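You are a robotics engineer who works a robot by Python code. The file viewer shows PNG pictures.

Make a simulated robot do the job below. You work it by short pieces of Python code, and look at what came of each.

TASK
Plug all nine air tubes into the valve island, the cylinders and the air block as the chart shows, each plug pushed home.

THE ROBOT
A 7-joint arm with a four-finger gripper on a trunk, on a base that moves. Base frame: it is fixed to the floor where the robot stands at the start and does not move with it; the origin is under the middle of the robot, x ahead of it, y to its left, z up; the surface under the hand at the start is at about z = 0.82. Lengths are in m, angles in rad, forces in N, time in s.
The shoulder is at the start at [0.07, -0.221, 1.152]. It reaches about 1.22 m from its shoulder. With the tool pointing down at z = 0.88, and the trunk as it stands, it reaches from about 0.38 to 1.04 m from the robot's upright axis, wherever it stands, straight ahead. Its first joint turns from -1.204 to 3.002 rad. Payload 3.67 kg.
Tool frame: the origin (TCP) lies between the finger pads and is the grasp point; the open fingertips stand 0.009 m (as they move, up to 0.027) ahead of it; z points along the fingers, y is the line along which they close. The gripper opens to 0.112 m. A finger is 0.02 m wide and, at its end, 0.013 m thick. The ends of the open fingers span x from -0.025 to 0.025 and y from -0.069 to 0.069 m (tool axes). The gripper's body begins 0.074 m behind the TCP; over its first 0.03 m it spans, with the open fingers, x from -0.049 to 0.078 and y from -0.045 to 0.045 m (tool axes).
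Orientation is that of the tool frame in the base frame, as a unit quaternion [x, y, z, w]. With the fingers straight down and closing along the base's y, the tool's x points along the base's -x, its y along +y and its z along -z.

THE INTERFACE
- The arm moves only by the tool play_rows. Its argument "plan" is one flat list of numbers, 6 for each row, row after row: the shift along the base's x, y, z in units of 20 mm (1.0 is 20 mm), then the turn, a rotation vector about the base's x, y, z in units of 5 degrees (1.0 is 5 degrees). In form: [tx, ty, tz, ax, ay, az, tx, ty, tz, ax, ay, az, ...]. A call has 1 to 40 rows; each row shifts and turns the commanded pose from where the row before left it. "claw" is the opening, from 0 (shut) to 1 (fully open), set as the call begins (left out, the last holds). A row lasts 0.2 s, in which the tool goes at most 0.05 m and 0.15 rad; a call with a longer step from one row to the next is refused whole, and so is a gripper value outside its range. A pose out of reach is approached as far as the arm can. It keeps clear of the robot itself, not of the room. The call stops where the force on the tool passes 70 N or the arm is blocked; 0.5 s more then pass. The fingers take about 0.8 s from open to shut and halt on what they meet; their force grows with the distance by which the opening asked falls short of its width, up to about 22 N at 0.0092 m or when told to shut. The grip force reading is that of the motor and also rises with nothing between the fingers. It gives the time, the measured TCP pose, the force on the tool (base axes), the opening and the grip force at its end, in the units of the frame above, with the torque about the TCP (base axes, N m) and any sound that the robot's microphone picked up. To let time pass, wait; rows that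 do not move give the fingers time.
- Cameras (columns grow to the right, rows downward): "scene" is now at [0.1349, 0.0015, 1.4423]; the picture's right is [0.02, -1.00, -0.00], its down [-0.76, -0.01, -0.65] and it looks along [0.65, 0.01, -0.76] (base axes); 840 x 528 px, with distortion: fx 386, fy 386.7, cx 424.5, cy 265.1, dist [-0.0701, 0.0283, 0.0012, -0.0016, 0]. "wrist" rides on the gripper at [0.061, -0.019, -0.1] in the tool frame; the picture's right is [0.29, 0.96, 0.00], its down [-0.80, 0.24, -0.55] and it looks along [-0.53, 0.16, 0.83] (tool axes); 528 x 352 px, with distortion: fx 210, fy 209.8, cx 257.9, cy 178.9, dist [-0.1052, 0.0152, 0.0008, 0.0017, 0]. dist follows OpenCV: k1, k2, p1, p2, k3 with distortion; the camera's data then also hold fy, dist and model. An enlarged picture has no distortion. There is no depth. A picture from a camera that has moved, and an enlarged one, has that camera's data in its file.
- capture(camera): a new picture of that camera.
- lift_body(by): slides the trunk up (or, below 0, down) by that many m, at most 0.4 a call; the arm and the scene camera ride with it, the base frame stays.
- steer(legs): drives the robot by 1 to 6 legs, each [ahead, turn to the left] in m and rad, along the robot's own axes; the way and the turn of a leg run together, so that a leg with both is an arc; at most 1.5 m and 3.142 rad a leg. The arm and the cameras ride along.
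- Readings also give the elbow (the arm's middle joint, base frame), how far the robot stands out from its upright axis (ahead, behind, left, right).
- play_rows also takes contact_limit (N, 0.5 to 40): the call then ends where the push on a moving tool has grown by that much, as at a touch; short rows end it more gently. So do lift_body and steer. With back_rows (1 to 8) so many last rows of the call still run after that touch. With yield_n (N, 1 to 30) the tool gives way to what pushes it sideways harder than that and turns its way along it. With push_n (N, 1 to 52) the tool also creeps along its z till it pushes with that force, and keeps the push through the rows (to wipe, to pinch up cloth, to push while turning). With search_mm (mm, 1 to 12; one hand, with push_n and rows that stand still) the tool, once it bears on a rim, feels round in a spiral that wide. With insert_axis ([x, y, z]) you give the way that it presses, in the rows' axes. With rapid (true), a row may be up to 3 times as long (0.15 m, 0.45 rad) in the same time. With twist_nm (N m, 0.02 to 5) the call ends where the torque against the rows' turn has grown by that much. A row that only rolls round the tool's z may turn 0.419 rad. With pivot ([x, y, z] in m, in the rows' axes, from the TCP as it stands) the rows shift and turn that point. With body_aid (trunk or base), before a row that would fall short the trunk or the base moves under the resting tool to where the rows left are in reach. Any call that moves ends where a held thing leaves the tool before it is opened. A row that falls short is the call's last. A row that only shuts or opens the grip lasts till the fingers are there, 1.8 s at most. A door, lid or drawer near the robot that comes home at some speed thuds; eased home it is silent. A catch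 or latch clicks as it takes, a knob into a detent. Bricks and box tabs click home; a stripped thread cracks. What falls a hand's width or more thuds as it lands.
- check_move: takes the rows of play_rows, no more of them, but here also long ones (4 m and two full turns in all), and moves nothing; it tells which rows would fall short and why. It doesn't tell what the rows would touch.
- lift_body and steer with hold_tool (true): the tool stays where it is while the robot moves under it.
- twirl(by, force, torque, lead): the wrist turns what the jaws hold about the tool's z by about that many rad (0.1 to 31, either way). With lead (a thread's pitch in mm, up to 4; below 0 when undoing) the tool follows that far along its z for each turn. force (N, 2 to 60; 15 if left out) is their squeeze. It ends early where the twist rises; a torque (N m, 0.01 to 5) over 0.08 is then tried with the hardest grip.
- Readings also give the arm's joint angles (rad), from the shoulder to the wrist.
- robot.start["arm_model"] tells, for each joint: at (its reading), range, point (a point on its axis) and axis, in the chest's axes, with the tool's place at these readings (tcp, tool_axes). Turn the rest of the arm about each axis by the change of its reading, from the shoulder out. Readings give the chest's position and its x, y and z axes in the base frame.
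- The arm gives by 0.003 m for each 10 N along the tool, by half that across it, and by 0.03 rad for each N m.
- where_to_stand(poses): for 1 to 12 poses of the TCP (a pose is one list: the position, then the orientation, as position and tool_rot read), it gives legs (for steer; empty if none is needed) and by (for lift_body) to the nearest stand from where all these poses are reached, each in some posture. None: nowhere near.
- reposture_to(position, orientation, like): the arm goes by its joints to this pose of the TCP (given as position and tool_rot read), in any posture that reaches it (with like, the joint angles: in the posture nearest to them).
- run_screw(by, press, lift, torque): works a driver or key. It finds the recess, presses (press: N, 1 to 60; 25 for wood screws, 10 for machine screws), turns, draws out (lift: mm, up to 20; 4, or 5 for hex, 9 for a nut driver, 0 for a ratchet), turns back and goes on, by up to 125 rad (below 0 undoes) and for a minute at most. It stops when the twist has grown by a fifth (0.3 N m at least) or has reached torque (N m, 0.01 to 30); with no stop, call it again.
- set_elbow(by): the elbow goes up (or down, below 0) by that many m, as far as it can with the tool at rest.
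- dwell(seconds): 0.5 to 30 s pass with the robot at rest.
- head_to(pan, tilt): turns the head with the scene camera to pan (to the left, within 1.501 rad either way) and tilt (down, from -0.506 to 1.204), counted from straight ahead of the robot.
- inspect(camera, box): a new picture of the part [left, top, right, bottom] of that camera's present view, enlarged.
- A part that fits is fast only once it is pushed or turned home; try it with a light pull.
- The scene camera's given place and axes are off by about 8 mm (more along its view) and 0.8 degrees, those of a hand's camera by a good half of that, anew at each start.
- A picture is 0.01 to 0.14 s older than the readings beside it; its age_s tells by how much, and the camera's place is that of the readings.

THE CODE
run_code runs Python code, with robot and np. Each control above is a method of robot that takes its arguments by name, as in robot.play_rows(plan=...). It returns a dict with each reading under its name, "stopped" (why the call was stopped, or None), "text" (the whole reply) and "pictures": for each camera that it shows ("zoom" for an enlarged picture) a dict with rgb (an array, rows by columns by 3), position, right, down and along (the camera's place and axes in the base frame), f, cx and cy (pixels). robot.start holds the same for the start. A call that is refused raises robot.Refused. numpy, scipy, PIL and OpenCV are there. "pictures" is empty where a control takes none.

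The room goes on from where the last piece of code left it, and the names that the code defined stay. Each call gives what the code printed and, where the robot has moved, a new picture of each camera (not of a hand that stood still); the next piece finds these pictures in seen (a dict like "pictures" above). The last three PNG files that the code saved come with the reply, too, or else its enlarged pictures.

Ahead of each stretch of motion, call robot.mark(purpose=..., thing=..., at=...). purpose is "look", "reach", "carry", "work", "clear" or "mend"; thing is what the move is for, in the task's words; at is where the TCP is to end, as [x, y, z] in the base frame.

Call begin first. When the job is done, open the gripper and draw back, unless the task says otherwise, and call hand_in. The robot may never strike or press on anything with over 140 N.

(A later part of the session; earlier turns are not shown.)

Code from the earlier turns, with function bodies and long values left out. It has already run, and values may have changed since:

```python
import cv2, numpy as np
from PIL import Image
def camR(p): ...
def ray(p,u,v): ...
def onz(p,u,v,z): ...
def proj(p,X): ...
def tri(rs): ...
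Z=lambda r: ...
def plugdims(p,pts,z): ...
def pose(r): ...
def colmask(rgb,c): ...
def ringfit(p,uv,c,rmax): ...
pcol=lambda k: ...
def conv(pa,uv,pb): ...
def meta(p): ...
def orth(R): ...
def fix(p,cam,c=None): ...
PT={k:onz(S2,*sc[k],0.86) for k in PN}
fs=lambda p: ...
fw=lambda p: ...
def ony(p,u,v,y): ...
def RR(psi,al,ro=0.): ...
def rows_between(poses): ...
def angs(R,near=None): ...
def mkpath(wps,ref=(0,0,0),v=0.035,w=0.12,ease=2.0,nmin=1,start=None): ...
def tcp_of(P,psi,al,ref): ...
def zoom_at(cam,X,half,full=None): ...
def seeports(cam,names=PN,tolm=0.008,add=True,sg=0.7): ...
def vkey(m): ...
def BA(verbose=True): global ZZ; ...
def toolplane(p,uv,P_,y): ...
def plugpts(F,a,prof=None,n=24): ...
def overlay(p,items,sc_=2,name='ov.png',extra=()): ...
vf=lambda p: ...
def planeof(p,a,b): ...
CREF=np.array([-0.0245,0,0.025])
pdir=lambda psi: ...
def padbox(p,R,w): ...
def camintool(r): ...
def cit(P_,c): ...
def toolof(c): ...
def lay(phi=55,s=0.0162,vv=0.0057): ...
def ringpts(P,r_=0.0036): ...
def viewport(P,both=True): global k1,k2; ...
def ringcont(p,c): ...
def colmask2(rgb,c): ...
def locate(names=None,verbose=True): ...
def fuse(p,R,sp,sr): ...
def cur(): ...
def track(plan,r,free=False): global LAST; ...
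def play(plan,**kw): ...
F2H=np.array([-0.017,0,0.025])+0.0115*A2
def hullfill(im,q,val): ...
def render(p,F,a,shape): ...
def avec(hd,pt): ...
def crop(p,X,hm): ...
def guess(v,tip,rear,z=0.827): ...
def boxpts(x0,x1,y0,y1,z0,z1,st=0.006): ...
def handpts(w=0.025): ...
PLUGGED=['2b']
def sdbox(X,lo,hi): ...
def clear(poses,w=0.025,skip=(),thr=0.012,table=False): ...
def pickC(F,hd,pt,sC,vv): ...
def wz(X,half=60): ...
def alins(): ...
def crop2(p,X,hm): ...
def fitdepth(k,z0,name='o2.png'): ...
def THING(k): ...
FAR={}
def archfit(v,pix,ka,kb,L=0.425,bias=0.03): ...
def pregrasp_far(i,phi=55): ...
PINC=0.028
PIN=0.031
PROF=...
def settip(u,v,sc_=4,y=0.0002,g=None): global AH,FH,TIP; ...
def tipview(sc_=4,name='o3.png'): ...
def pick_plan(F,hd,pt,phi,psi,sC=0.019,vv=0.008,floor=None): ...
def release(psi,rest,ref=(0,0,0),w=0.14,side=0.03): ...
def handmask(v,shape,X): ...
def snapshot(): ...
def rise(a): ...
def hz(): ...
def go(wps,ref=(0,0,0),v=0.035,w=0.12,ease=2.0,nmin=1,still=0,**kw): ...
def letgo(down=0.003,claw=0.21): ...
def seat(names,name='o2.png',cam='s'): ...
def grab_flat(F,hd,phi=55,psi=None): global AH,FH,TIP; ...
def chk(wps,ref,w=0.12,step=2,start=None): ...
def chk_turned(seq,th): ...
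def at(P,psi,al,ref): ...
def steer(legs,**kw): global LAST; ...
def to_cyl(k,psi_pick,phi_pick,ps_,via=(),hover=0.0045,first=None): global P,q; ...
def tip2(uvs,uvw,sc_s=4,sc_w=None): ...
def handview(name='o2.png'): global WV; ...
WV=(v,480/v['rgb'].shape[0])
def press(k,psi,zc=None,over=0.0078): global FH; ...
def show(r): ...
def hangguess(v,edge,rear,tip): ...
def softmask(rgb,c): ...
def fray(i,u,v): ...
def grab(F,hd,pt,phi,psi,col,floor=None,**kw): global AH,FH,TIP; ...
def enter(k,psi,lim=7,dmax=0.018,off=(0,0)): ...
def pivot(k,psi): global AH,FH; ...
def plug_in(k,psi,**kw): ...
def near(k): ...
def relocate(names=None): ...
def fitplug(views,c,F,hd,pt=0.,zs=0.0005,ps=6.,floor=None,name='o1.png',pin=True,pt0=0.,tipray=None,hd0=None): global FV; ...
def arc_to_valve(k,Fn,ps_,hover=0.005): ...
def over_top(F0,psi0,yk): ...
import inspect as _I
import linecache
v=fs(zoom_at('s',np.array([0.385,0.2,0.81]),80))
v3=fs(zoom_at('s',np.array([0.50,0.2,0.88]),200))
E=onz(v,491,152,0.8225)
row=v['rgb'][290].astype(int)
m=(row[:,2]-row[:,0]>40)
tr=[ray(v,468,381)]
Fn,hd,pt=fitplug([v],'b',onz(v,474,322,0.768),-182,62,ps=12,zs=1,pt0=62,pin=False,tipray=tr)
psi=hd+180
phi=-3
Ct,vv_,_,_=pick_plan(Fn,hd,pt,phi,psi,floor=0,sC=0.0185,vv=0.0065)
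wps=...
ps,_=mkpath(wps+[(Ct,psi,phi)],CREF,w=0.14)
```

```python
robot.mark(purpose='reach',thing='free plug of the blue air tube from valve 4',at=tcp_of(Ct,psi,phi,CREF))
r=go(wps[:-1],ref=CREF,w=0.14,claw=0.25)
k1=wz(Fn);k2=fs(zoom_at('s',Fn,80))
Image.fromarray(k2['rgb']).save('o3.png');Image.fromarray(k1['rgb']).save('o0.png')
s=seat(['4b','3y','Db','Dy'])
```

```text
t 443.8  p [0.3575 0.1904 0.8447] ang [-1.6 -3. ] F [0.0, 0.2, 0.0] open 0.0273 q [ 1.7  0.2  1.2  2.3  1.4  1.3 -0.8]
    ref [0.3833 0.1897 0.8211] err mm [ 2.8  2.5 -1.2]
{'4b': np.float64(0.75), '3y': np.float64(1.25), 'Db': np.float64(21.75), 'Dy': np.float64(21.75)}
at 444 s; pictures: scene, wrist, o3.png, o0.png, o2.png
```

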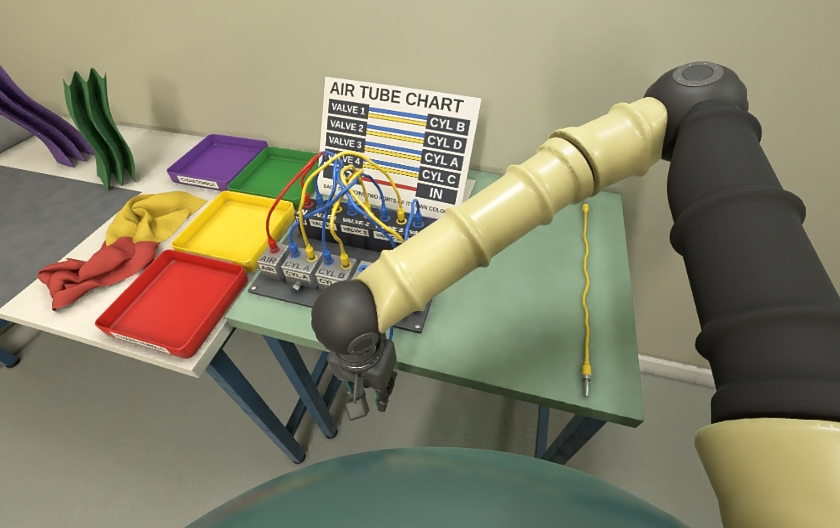

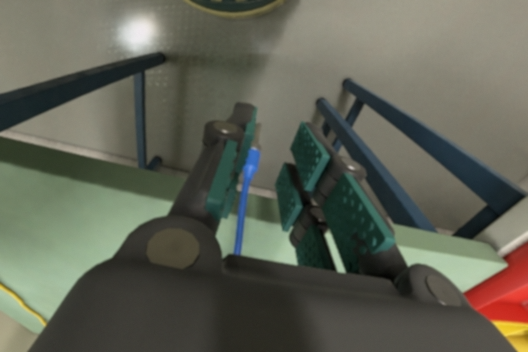

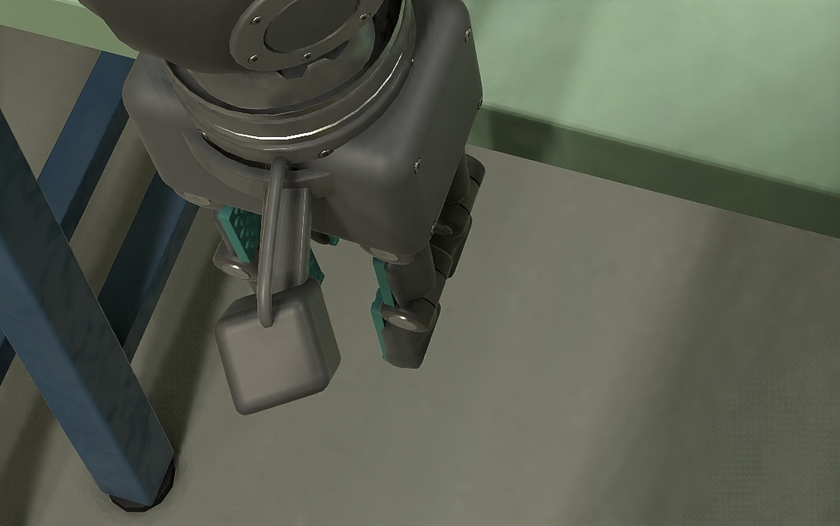

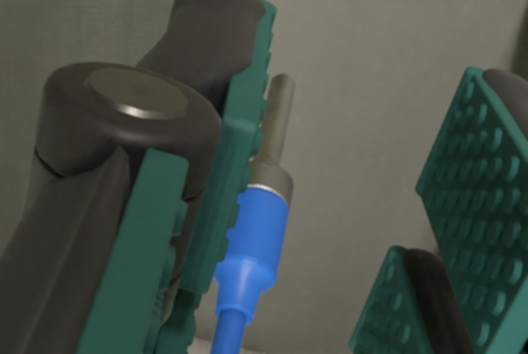

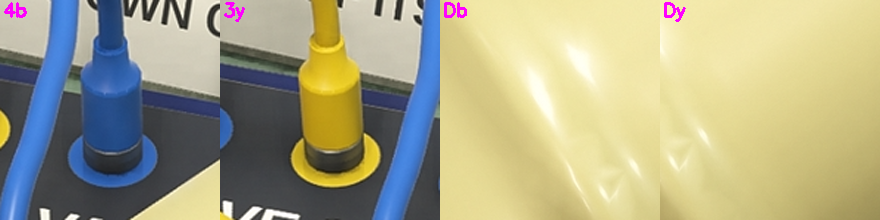

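```python
trw=ray(k1,283,83)
print('wrist only');Fa,ha,pa=fitplug([k1],'b',Fn,hd,pt,ps=5,zs=1,pt0=63,pin=False,tipray=[trw],name='o3.png')
print('both');Fb,hb,pb=fitplug([v,k1],'b',Fn,hd,pt,ps=5,zs=1,pt0=63,pin=False,tipray=[trw]+tr)
```

```text
wrist only
plug F [0.3846 0.186  0.7704] heading -185.9 pitch 64.2 cost -311
both
plug F [0.3836 0.1857 0.773 ] heading -185.1 pitch 64.8 cost -638
at 444 s; pictures: o3.png, o1.png
```

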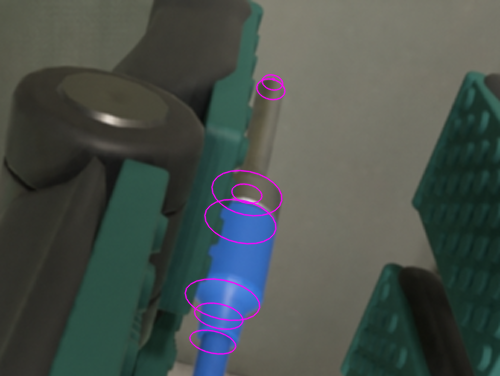

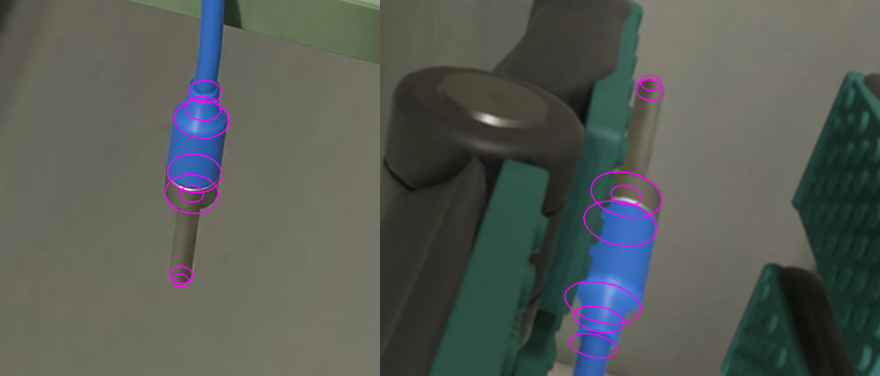

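```python
Fn=np.array([0.3843,0.1859,0.7712]);hd=-185;pt=64;psi=-4;phi=-5
Ct,vv_,_,_=pick_plan(Fn,hd,pt,phi,psi,floor=0,sC=0.0185,vv=0.0075);cl=clear([at(Ct,psi,phi,CREF)],thr=0.03,table=True);print(cl)
ok=grab(Fn,hd,pt,phi,psi,'b',floor=0,sC=0.0185,vv=0.0075);print(ok)
k='Cb';P=PT[k].copy();ps_=-15
handview()
```

```text
{('finger', 'table'): (0.0195, 0), ('link', 'table'): (0.0221, 0)}
t 446.1  p [0.3718 0.1863 0.8077] ang [-4.  -5.1] F [0.9, 0.4, -0.8] open 0.0273 q [ 1.7  0.2  1.2  2.3  1.3  1.3 -0.7]
    ref [0.3984 0.1844 0.785 ] err mm [-0.7 -0.3  0.4]
plug shift along, across mm 2 0
FH [-0.0082 -0.0002  0.0392] alpha -31.06130675508933
t 446.8  p [0.3717 0.1862 0.8078] ang [-4.  -5.1] F [-0.28, 0.01, 0.08] open 0.0003 q [ 1.7  0.2  1.2  2.3  1.3  1.3 -0.7]
False
at 447 s; pictures: scene, wrist, o1.png, o2.png
```

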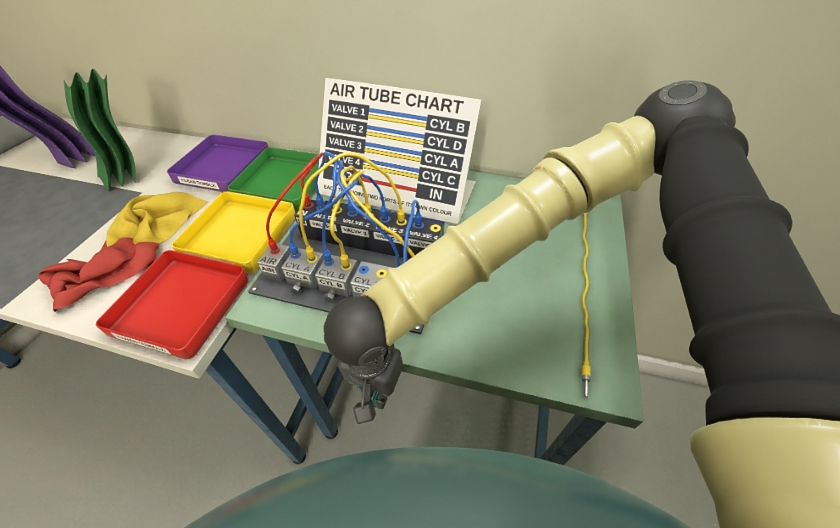

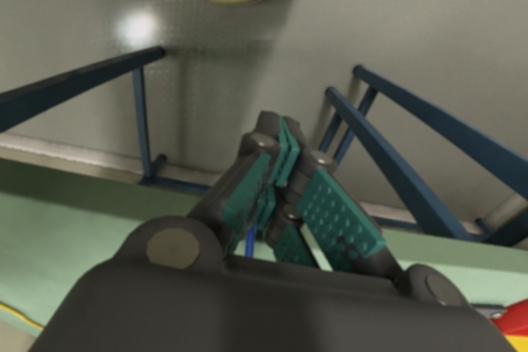

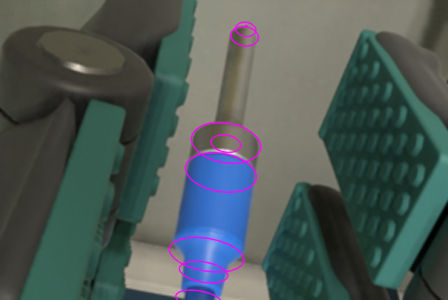

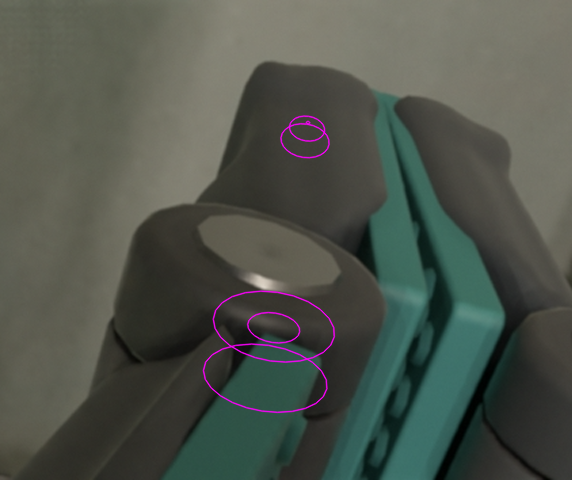

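```python
robot.mark(purpose='mend',thing='free plug of the blue air tube from valve 4',at=[float(x) for x in np.round(cur()[0],3)])
r=play([0.]*6,claw=0.25)
k3=wz(Fn,44);Image.fromarray(k3['rgb']).save('o3.png')
k4=fs(zoom_at('s',Fn,60));Image.fromarray(k4['rgb']).save('o2.png')
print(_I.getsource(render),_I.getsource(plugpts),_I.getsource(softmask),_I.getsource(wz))
```

```text
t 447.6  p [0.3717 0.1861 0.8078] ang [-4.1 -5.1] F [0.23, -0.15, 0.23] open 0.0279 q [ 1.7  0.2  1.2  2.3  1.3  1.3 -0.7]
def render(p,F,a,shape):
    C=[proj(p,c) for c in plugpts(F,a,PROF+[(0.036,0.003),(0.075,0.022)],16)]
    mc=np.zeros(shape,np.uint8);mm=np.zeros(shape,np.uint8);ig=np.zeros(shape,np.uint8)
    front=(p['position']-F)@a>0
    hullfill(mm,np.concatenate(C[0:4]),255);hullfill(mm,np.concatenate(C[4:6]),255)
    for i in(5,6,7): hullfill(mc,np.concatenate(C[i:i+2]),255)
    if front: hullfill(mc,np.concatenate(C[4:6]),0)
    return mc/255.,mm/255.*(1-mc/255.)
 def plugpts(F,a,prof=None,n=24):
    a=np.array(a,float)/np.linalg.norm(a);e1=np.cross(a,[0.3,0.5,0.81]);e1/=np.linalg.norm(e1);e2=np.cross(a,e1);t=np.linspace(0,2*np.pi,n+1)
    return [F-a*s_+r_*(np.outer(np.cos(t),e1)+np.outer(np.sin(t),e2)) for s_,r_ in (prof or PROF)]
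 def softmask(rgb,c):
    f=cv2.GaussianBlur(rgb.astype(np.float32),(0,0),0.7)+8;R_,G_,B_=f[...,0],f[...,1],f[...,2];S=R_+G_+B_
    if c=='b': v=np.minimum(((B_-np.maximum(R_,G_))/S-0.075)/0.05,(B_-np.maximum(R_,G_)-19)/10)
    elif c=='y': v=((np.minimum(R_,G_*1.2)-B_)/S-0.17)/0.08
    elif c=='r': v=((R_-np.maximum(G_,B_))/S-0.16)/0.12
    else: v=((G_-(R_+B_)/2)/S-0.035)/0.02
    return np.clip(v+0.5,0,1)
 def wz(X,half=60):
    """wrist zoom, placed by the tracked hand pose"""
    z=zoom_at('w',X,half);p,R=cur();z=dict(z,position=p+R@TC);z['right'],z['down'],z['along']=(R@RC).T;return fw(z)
at 448 s; pictures: scene, wrist, o3.png, o2.png
```

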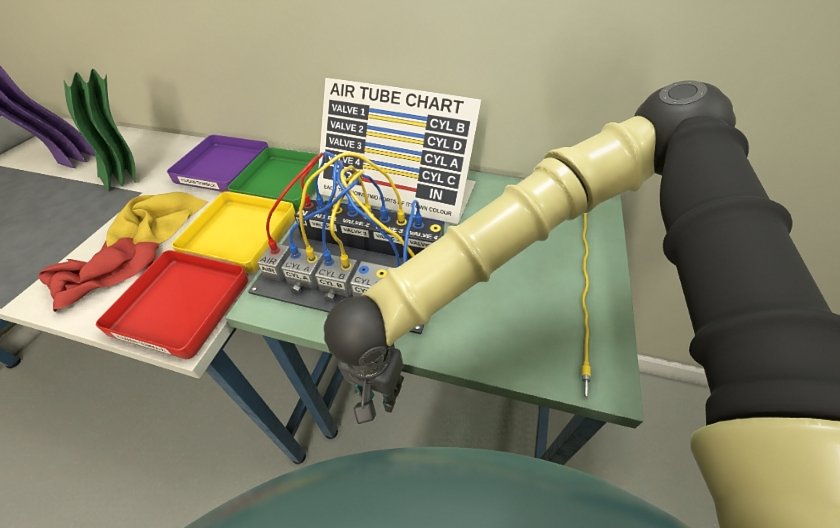

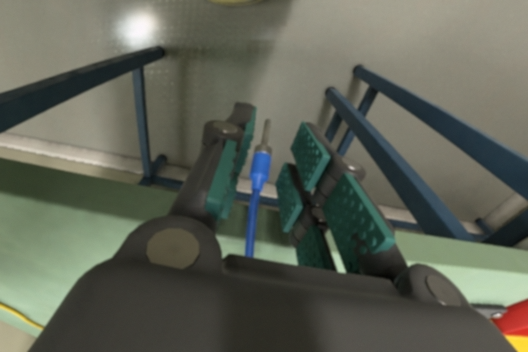

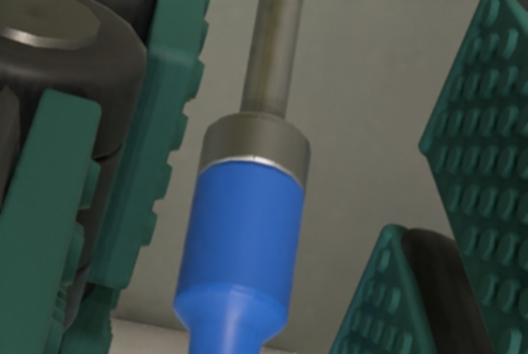

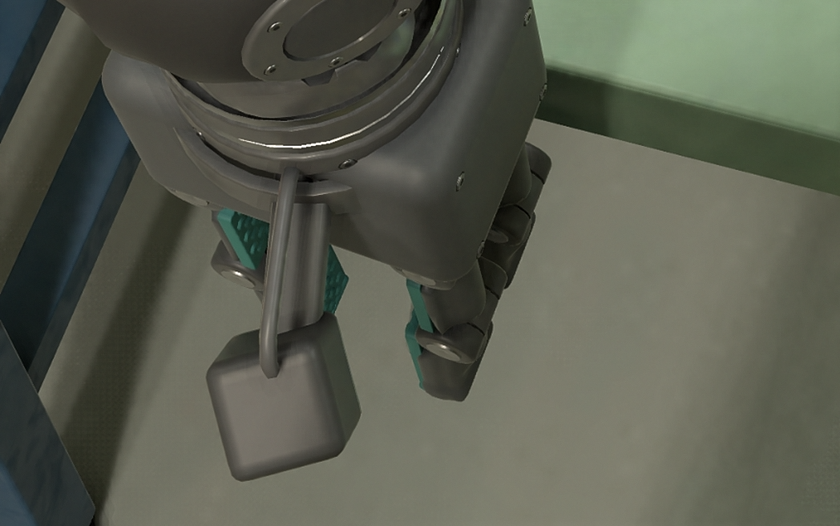

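```python
print(PROF,k3['f'],PINC,PIN)
k5=wz(Fn,70)
def edges(v,rows,xl,xr):
    im=cv2.GaussianBlur(v['rgb'].astype(np.float32),(0,0),0.8);b=im[...,2]-im[...,0];out=[]
    for y_ in rows:
        row=b[y_];m=np.where(row[xl:xr]>25)[0]
        # largest run
        runs=np.split(m,np.where(np.diff(m)>1)[0]+1);rn=max(runs,key=len)+xl;l,r_=rn[0],rn[-1]
        g=np.gradient(row);e=[]
        for c,sg in((l,1),(r_,-1)):
            xs=np.arange(c-4,c+5);w=np.clip(sg*g[xs],0,None)**2;e.append((xs*w).sum()/w.sum())
        out.append((y_,e[0],e[1]))
    return np.array(out)
ed=edges(k3,range(200,285,6),165,325);print(np.round(ed,1))
from scipy.optimize import least_squares
def fitbar(v,ed,F0,hd,pt,tip=None,tipv=None,front=None):
    rs=[ray(v,x_,y_) for y_,l,r_ in ed for x_ in(l,r_)]
    def res(x):
        F_=x[:3]/1000;a=avec(x[3],x[4]);e=[]
        for o,d in rs:
            n=np.cross(d,a);n/=np.linalg.norm(n);e.append((abs((F_-o)@n)-0.007)*1000/0.05)
        o,d=tip;e+=list(np.cross(F_+PIN*a-o,d)*1000/0.4)
        o,d=front;u=o-F_;u-=(u@a)*a;u/=np.linalg.norm(u);e+=[np.linalg.norm(np.cross(F_-0.007*a+0.007*u-o,d))*1000/0.2]
        return np.array(e)
    s=least_squares(res,np.r_[F0*1000,hd,pt]);return s.x,s.cost
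Image.fromarray(k5['rgb']).save('o1.png')
```

```text
[(-0.031, 0.0002), (-0.03, 0.0022), (-0.028, 0.003), (0, 0.003), (0, 0.007), (0.007, 0.007), (0.025, 0.007), (0.0285, 0.0045), (0.034, 0.0042)] 1243.7 0.028 0.031
[[200.  192.9 303.5]
 [206.  191.7 302.7]
 [212.  190.7 301.8]
 [218.  189.7 300.9]
 [224.  188.5 300. ]
 [230.  187.2 299.3]
 [236.  185.9 298.4]
 [242.  184.8 297.6]
 [248.  183.8 296.7]
 [254.  183.  295.8]
 [260.  181.8 294.9]
 [266.  180.5 293.9]
 [272.  179.3 293.2]
 [278.  177.9 292.4]
 [284.  177.1 291.7]]
at 448 s; pictures: o1.png
```

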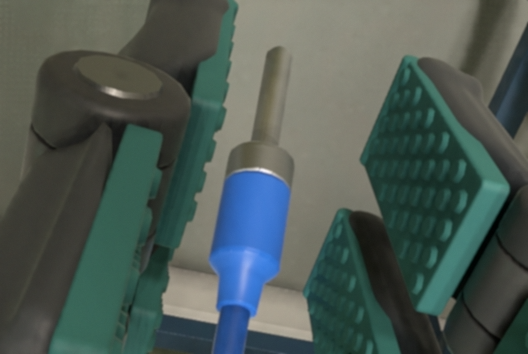

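```python
x,c=fitbar(k3,ed,Fn,hd,pt,tip=ray(k5,280,48),front=ray(k3,252,162));print(x,c)
p,R=cur();Fq=x[:3]/1000;aq=avec(x[3],x[4]);print('tool frame F',R.T@(Fq-p),'grip pt',R.T@(Fq-0.018*aq-p),'axis',R.T@aq)
overlay(crop2(k5,Fq,0.045),[(Fq,aq)],sc_=1.3,name='o1.png')
print('scene ray miss mm',np.linalg.norm(np.cross(Fq-ray(v,474,322)[0],ray(v,474,322)[1]))*1000, 'rear',Fq-0.034*aq)
```

```text
[ 387.2749  185.4694  759.4671 -183.3603   63.3387] 3.241796108325591
tool frame F [-0.0113  0.0005  0.0495] grip pt [-0.0207  0.0006  0.0342] axis [ 0.5261 -0.0053  0.8504]
scene ray miss mm 3.573972194570751 rear [0.4025 0.1846 0.7899]
at 448 s; pictures: o1.png
```

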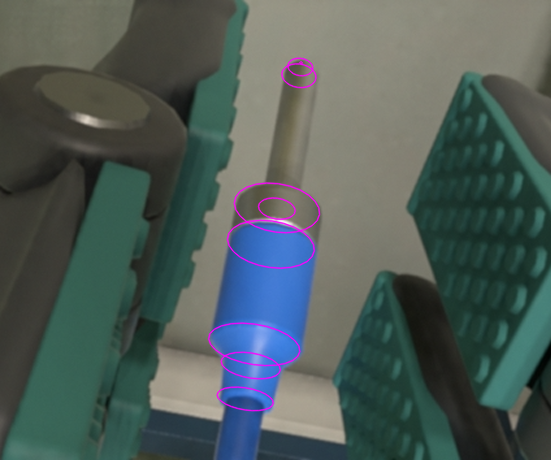

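```python
Fn=Fq.copy();hd=-183.4;pt=63.3;psi=-4;phi=-5
Ct,vv_,_,_=pick_plan(Fn,hd,pt,phi,psi,floor=0,sC=0.018,vv=0.008);print(clear([at(Ct,psi,phi,CREF)],thr=0.03,table=True))
robot.mark(purpose='reach',thing='free plug of the blue air tube from valve 4',at=tcp_of(Ct,psi,phi,CREF))
r=go([(Ct,psi,phi)],ref=CREF,v=0.008,ease=1,contact_limit=3)
k3=wz(Fn,44);k5=wz(Fn,70);Image.fromarray(k3['rgb']).save('o3.png');Image.fromarray(k5['rgb']).save('o1.png')
```

```text
{('finger', 'table'): (0.0173, 0), ('link', 'table'): (0.0174, 0)}
t 449.1  p [0.3762 0.1863 0.7947] ang [-4. -5.] F [0.6, -0.2, 0.6] open 0.0279 q [ 1.7  0.2  1.1  2.3  1.3  1.3 -0.7]
    ref [0.4027 0.1844 0.7719] err mm [ 0.2 -0.1 -0. ]
at 449 s; pictures: scene, wrist, o3.png, o1.png
```

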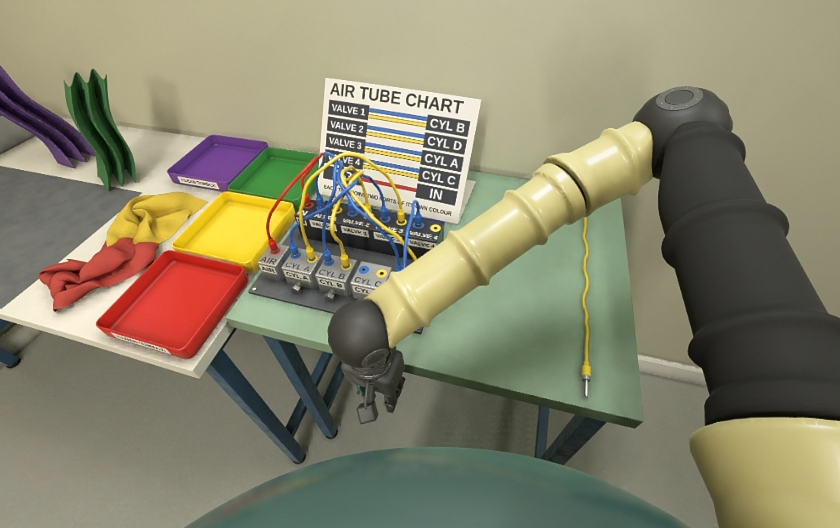

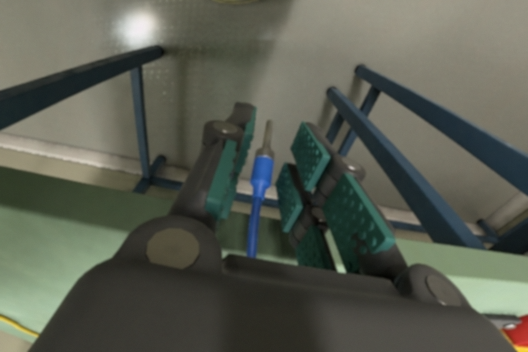

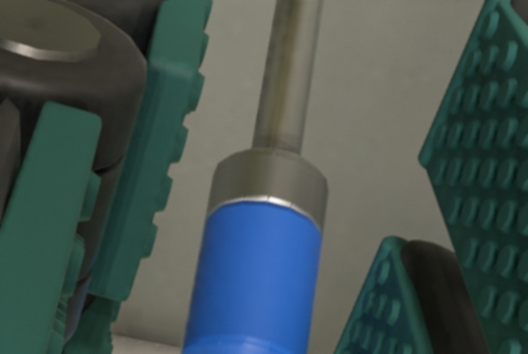

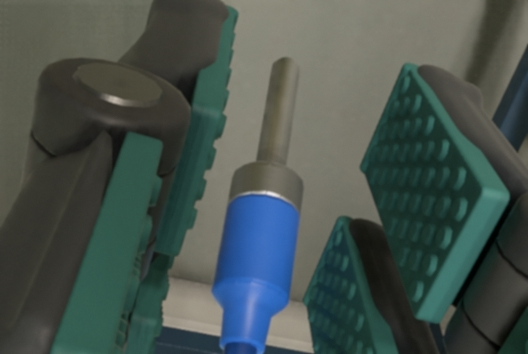

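```python
ed=edges(k3,range(240,330,6),175,335)
x,c=fitbar(k3,ed,Fn,hd,pt,tip=ray(k5,287,59),front=ray(k3,262,202));print(x,c)
p,R=cur();Fq=x[:3]/1000;aq=avec(x[3],x[4]);g=R.T@(Fq-0.018*aq-p);print('tool frame F',R.T@(Fq-p),'grip pt',g,'axis',R.T@aq)
if -0.021<g[0]<-0.012 and 0.017<g[2]<0.025:
    FH=R.T@(Fq-p);AH=R.T@aq;FH[1]=-0.0002;AH[1]=0;AH/=np.linalg.norm(AH);TIP=FH+PIN*AH;print(FH,alins())
    r=play([0.]*6,claw=0.0);handview()
```

```text
[ 387.7834  186.4846  758.3754 -182.6801   62.4047] 9.758418526723679
tool frame F [-0.0083  0.001   0.0372] grip pt [-0.018   0.0012  0.022 ] axis [ 0.5392 -0.0111  0.8421]
[-0.0083 -0.0002  0.0372] -32.63032859866823
t 449.6  p [0.3764 0.1861 0.7946] ang [-4.1 -5.1] F [0.02, 0.28, -0.25] open 0.0143 q [ 1.7  0.2  1.1  2.3  1.3  1.3 -0.7]
at 450 s; pictures: scene, wrist, o2.png
```

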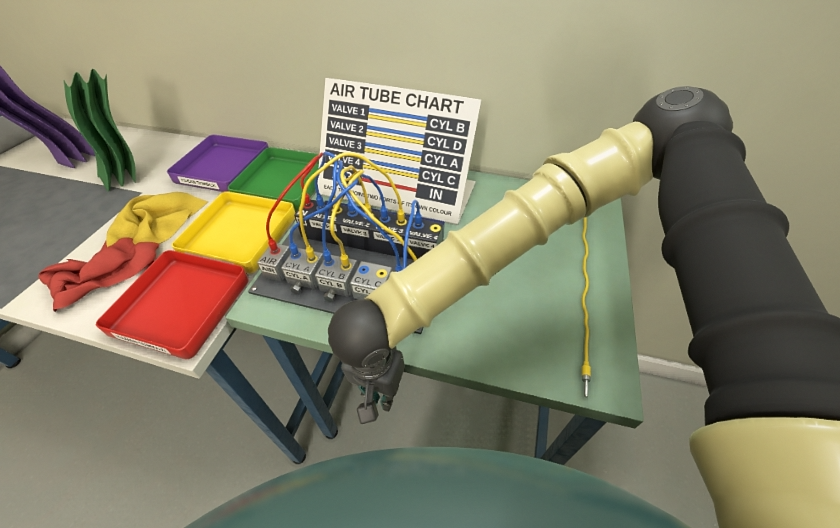

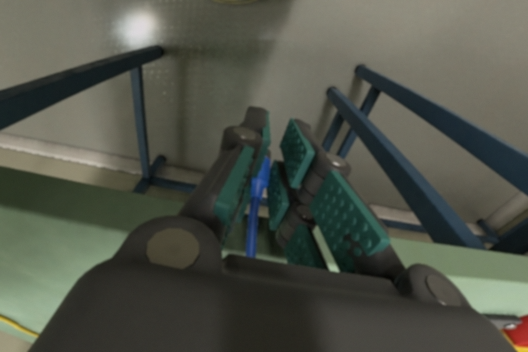

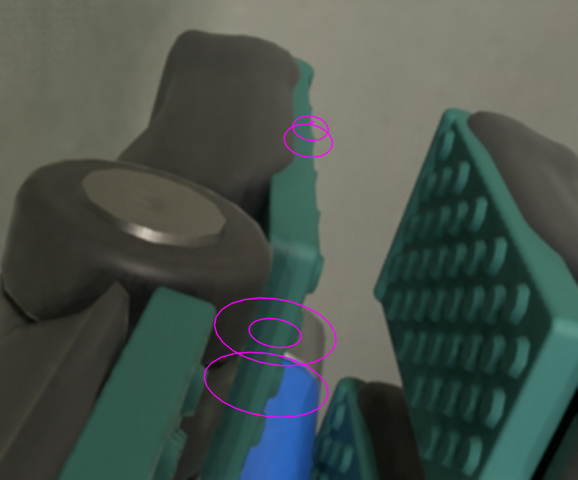

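```python
k='Cb';P=PT[k].copy();ps_=-15;al=alins();p,R=cur();T0=p+R@TIP
wps=[(T0+[-0.006,0,0.04],-4,-3),(np.array([0.375,0.195,0.86]),-5,0),(np.array([0.41,0.225,0.98]),-9,0),(np.array([0.475,0.275,1.01]),-14,-10),(P+[-0.045,0.002,0.06],ps_,al+8),(P+[-0.028,0,0.03],ps_,al+2),(P+[-0.003,0,0.02],ps_,al),(P+[-0.001,0,0.010],ps_,al)]
print(clear(mkpath(wps,TIP,v=0.03)[0][2:],0.014,thr=0.016,table=True))
if chk(wps,TIP):
    robot.mark(purpose='carry',thing=THING(k),at=tcp_of(P+[0,0,0.01],ps_,al,TIP))
    r=go(wps,ref=TIP,v=0.03);p,R=relocate(near(k));q=tipview();handview()
```

```text
{('finger', 'By'): (0.0133, 17)}
18 rows; every row is in reach
t 453.8  p [0.5396 0.2904 0.946 ] ang [-15.2 -32.3] F [0.2, -0.4, -0.2] open 0.0143 q [ 2.   0.1  1.2  2.   1.4  1.5 -0.7]
    ref [0.5654 0.2833 0.888 ] err mm [-0.2 -0.7 -1.4]
rings ['By', 'Cy', 'Bb', 'Db', 'Ay', 'Dy', 'Ab'] corr mm [0.4 1.2 1.1] mrad [-0.4 -0.   1.8] r 10.37 rms 0.21
pred [286. 326.] radius px 37.4
at 454 s; pictures: scene, wrist, o3.png, o2.png
```

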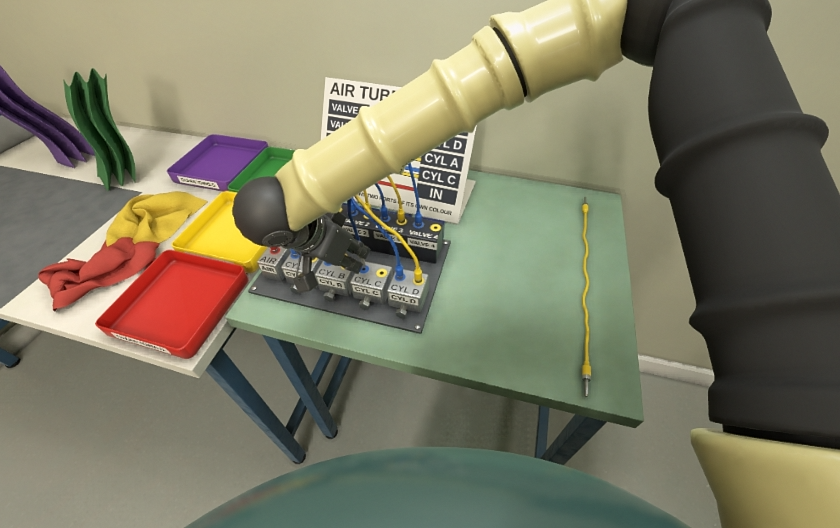

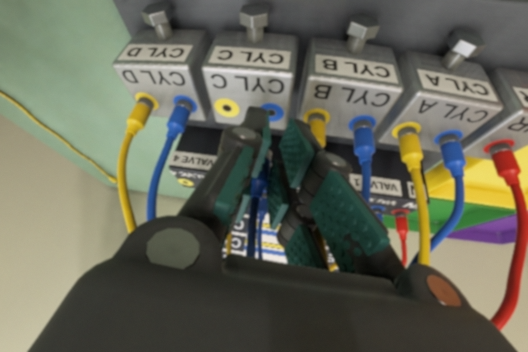

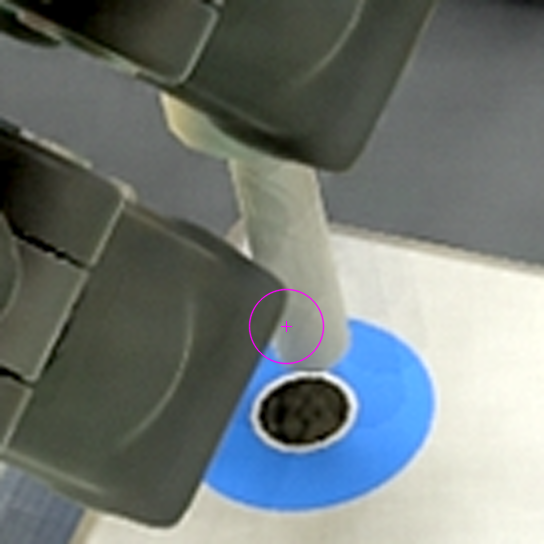

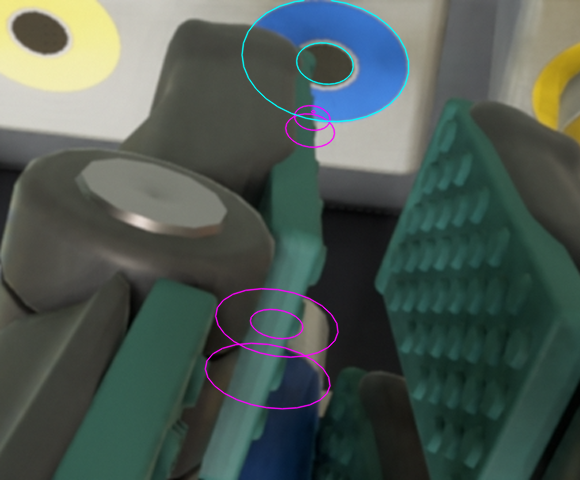

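```python
g=FH-0.018*AH;p,R=cur()
for y in (-0.001,-0.002,-0.0025,-0.003,-0.0035,-0.004):
    tt=toolplane(q,((309.5+.5)/4-.5,(336+.5)/4-.5),(p,R),y);print(y,tt,round(np.linalg.norm(tt-g),4),(proj(WV[0],p+R@tt)[0]+.5)*WV[1]-.5,np.round((p+R@tt-P)*1000,1))
print(FH+PINC*AH)
z=wz(p+R@(FH+0.008*AH),44);im=z['rgb'].astype(float);im=np.clip((im/255)**0.7*290,0,255).astype(np.uint8).copy()
for c in plugpts(p+R@FH,R@AH,[(-0.028,0.003),(0,0.003),(0,0.007),(0.007,0.007),(0.025,0.007)]): cv2.polylines(im,[np.round(proj(z,c)*16).astype(np.int32)],True,(255,0,255),1,cv2.LINE_AA,4)
Image.fromarray(cv2.resize(im,None,fx=2,fy=2,interpolation=cv2.INTER_CUBIC)).save('o1.png')
```

```text
-0.001 [ 0.0067 -0.001   0.0636] 0.0484 [302.1839 121.6458] [ 0.2 -1.5  9.5]
-0.002 [ 0.0067 -0.002   0.0617] 0.0468 [295.1216 123.9901] [-1.  -2.2 11.1]
-0.0025 [ 0.0067 -0.0025  0.0608] 0.0461 [291.5334 125.1813] [-1.6 -2.6 11.9]
-0.003 [ 0.0067 -0.003   0.0599] 0.0453 [287.9063 126.3853] [-2.3 -2.9 12.7]
-0.0035 [ 0.0068 -0.0035  0.0589] 0.0446 [284.2398 127.6024] [-2.9 -3.3 13.4]
-0.004 [ 0.0068 -0.004   0.058 ] 0.0438 [280.5331 128.8328] [-3.5 -3.6 14.2]
[ 0.0068 -0.0002  0.0608]
at 454 s; pictures: o1.png
```

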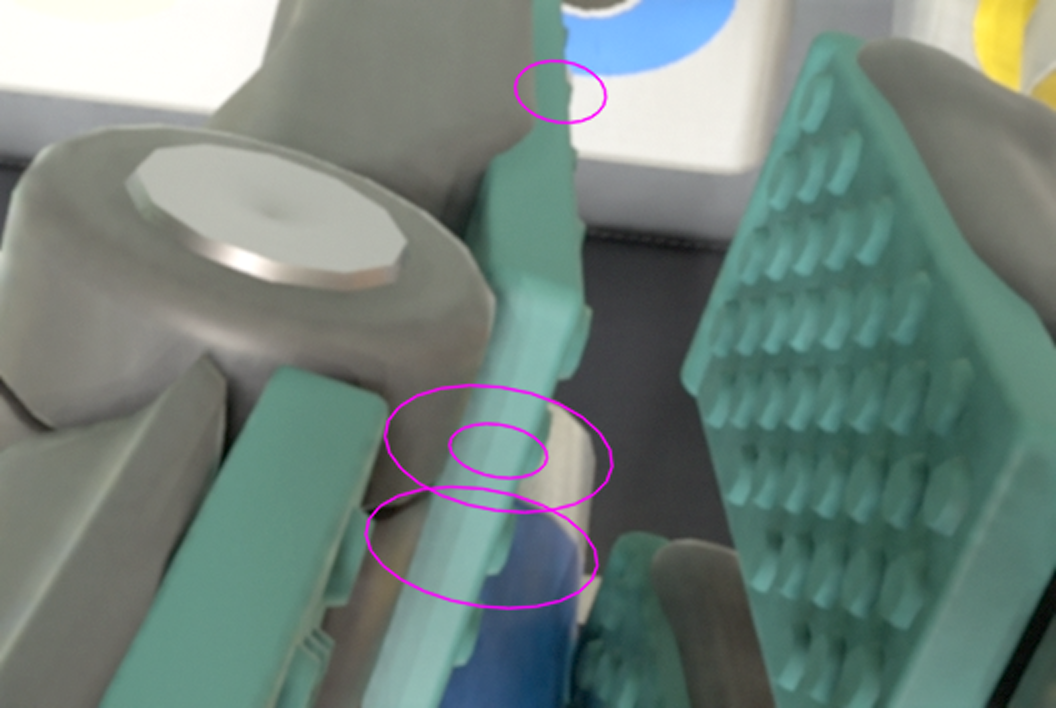

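```python
settip(309.5,336,4,y=-0.0026)
ok=plug_in(k,ps_);print(ok,PLUGGED)
```

```text
grip-to-tip 0.0459 moved [-0.  -2.4 -0.1]
FH [-0.0084 -0.0026  0.037 ] alpha -32.7 pin depth free mm 22.1 tip-port [-1.8 -2.6  9. ]
t 456.2  p [0.5412 0.2935 0.9197] ang [-14.9 -32.9] F [-0.6, -0.8, 3.4] open 0.0143 q [ 2.   0.   1.1  2.   1.4  1.5 -0.7]
rings ['Cy', 'Bb', 'Db', 'Ay', 'Dy', 'Ab'] corr mm [-0.3 -0.2  0. ] mrad [ 0.8  0.4 -0.3] r 10.38 rms 0.22
tip vs port [  0.6  -0.4 -15.9]
t 457.5  p [0.5461 0.2898 0.9282] ang [-14.7 -10.2] F [-1.2, 0.3, -0.8] open 0.0172 q [ 1.9  0.2  1.3  1.9  1.6  1.3 -0.9]
    ref [0.5665 0.2844 0.9121] err mm [-0.1  0.3  0.1]
plug collar above port mm 17.5 score -0.86 expected 15.6
t 458.1  p [0.5459 0.2898 0.9281] ang [-14.8 -10.3] F [-1.56, 0.63, -0.32] open 0.014 q [ 1.9  0.2  1.3  1.9  1.6  1.3 -0.9]
t 460.1  p [0.5445 0.2903 0.9115] ang [-15.1 -11.1] F [-3.81, -1.31, 21.94] open 0.0137 q [ 1.9  0.2  1.3  1.9  1.6  1.3 -0.9] heard: snap
    ref [0.5654 0.2847 0.8805] err mm [-1.1  0.7  8.9]
t 461.0  p [0.5452 0.2903 0.9132] ang [-14.9  -9.8] F [0.86, 1.02, -1.1] open 0.0137 q [ 1.8  0.2  1.3  1.9  1.6  1.3 -0.9]
t 461.7  p [0.5453 0.2902 0.9149] ang [-14.9  -9.6] F [-0.36, 0.71, -4.99] open 0.0137 q [ 1.8  0.2  1.3  1.9  1.6  1.3 -0.9]
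push N 21.94 pull N -4.99 collar mm 1.1 4.0
t 462.8  p [0.5454 0.2891 0.9164] ang [-14.9  -9.8] F [-1.5, 0.4, 0.2] open 0.0235 q [ 1.9  0.2  1.3  1.9  1.6  1.3 -0.9]
rings ['Db', 'Bb', 'Dy', 'Ay', 'Ab'] corr mm [-1.1  1.   1.8] mrad [ 0.5 -0.5  0.2] r 10.33 rms 0.19
plug collar above port mm 3.5 score -0.94 expected 0.0
False ['2b', 'Db', 'Dy', '2y', '1y', 'By', '1b', 'Bb', 'IN', 'AIR', '3b', 'Ab', '3y', 'Ay', '4b']
at 463 s; pictures: scene, wrist, o2.png
```

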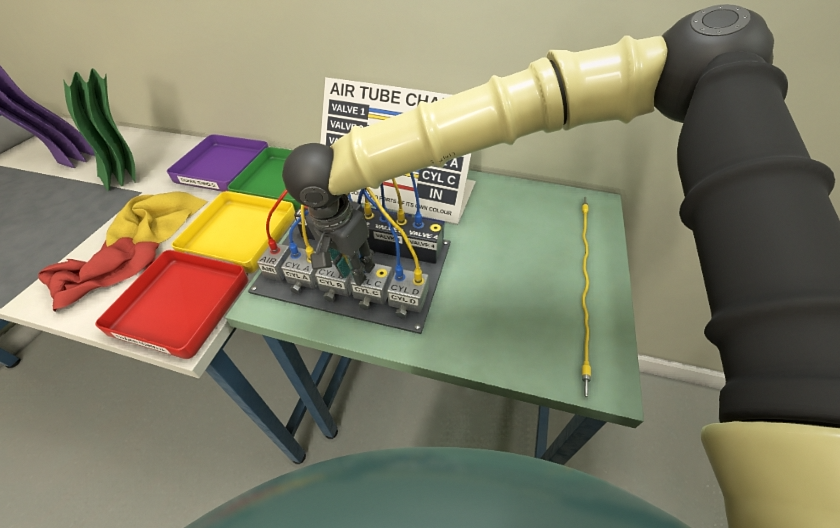

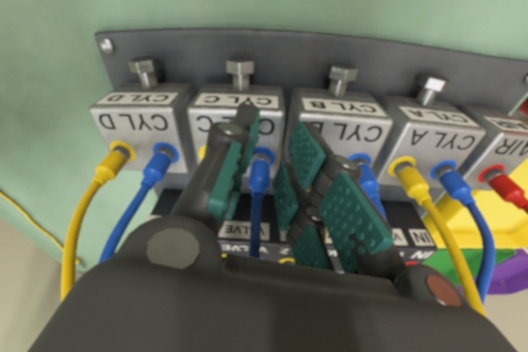

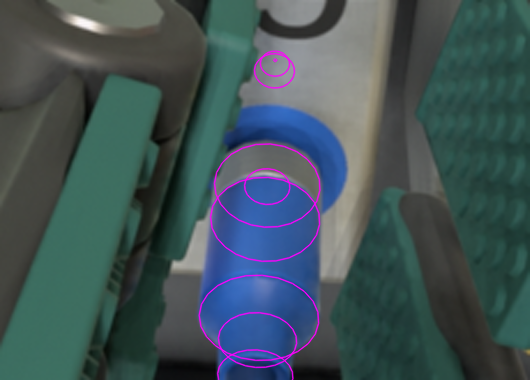

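```python
robot.mark(purpose='work',thing=THING(k),at=tcp_of(P,ps_,-10,F2H))
p,R=cur();FH=R.T@(np.r_[(p+R@FH)[:2],P[2]+0.0035]-p);print(FH,(p+R@FH-P)*1000)
r=play([0.]*6,claw=0.0)
r=go([(P+[0,0,-0.0068],ps_,-10)],ref=FH,v=0.005,ease=1,still=2,contact_limit=25)
fz=r['mean force'][2] if 'mean force' in r else r['force'][2];print(fz)
z,sc=fitdepth(k,0.0)
```

```text
[-0.0148 -0.      0.0375] [-0.9574  0.3894  3.5   ]
t 463.3  p [0.5452 0.2896 0.9174] ang [-14.9  -9.9] F [-1.29, 0.96, 0.91] open 0.0135 q [ 1.9  0.2  1.3  1.9  1.6  1.3 -0.9]
t 464.7  p [0.5446 0.2897 0.9141] ang [-15.  -10.1] F [-3.65, 1.36, 18.54] open 0.0135 q [ 1.9  0.2  1.3  1.9  1.6  1.3 -0.9]
    ref [0.5651 0.2843 0.8797] err mm [-1.5  0.2  7.1]
18.54
plug collar above port mm 1.0 score -0.34 expected 0.0
at 465 s; pictures: scene, wrist, o2.png
```

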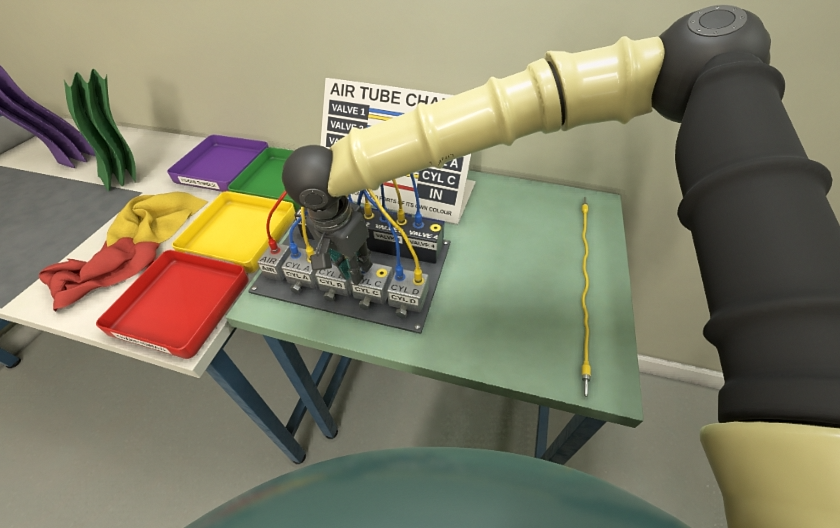

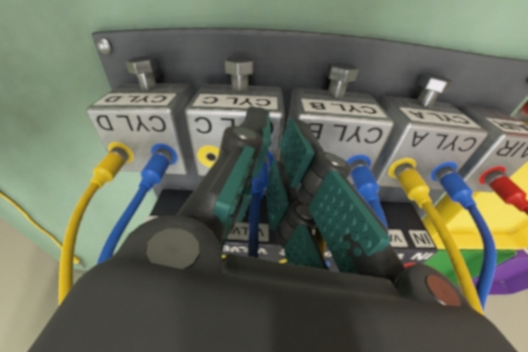

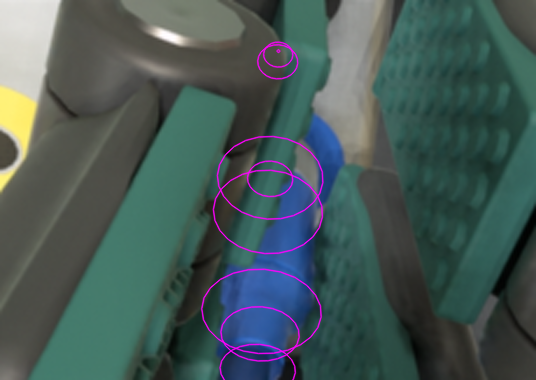

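```python
up=fz*0.0005+0.0034
r=play([0,0,up/2/0.02,0,0,0]*2+[0.]*12);f2=r['mean force'][2];print(f2)
p,R=cur()
robot.mark(purpose='clear',thing=THING(k).replace('into','in'),at=[float(x) for x in np.round(p+0.03*pdir(ps_)+[0,0,0.045],3)])
r=letgo(down=max(-f2,0)*0.0004)
p,R=relocate(near(k));z,sc=fitdepth(k,0.0)
```

```text
t 465.6  p [0.5463 0.2896 0.9147] ang [-15.   -9.9] F [-1.44, 5.24, -9.34] open 0.0135 q [ 1.9  0.2  1.3  1.9  1.6  1.3 -0.9]
-9.34
t 466.5  p [0.5454 0.2898 0.916 ] ang [-15. -10.] F [-0.85, 0.27, -0.43] open 0.0233 q [ 1.9  0.2  1.3  1.9  1.6  1.3 -0.9]
rings ['Bb', 'Db', 'Ay', 'Dy', 'Ab'] corr mm [-0.4 -0.   2. ] mrad [-2.1 -0.4 -0.6] r 10.31 rms 0.19
plug collar above port mm 2.0 score -0.92 expected 0.0
at 467 s; pictures: scene, wrist, o2.png
```

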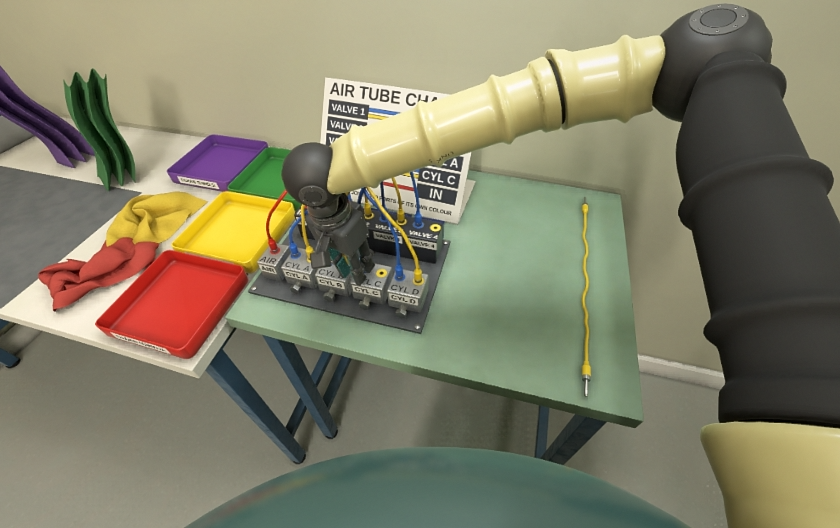

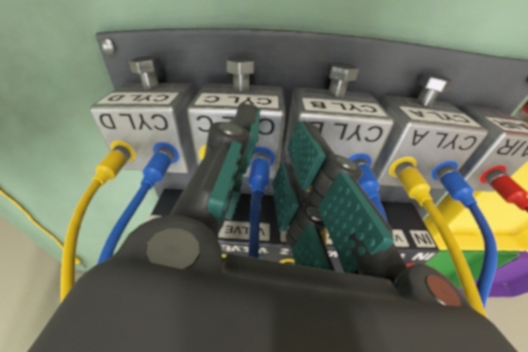

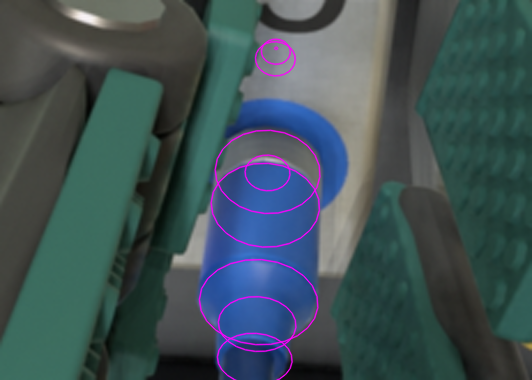

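```python
PLUGGED.append('Cb')
i=6;y=FAR[i][1]
Ct,w2=pregrasp_far(i)
wps=release(ps_,[((0.455,0.27,0.97),-22,-5),((0.46,0.08,0.98),-60,2),((0.64,y+0.01,0.97),-125,22),((0.85,y,0.895),-172,49),w2[-1]],CREF)
print(clear(mkpath(wps,CREF)[0][1:],0.0235))
if chk(wps,CREF):
    robot.mark(purpose='reach',thing='yellow air tube for valve 4',at=tcp_of(Ct,-180,55,CREF))
    r=go(wps,ref=CREF)
    Fn,hd,pt=fitplug([wz(FAR[i])],'y',FAR[i],0,0,ps=1,zs=0.0003,pin=False)
    s=seat(['Cb','By','Bb','4b','Db'])
```

```text
{('finger', 'By'): (0.0036, 0), ('finger', 'Cb'): (0.0044, 0)}
34 rows; every row is in reach
t 474.0  p [ 0.9236 -0.1542  0.8767] ang [-180.2   55.1] F [-0.7, 0.1, -0.3] open 0.0233 q [1.7 1.  1.2 1.9 0.5 1.  1.6]
    ref [ 0.9301 -0.1542  0.8423] err mm [ 0.5 -0.8 -0.2]
plug F [ 0.9538 -0.1515  0.8272] heading -0.8 pitch -0.1 cost -347
{'Cb': np.float64(1.5), 'By': np.float64(1.5), 'Bb': np.float64(1.75), '4b': np.float64(1.0), 'Db': np.float64(1.5)}
at 474 s; pictures: scene, wrist, o1.png, o2.png
```

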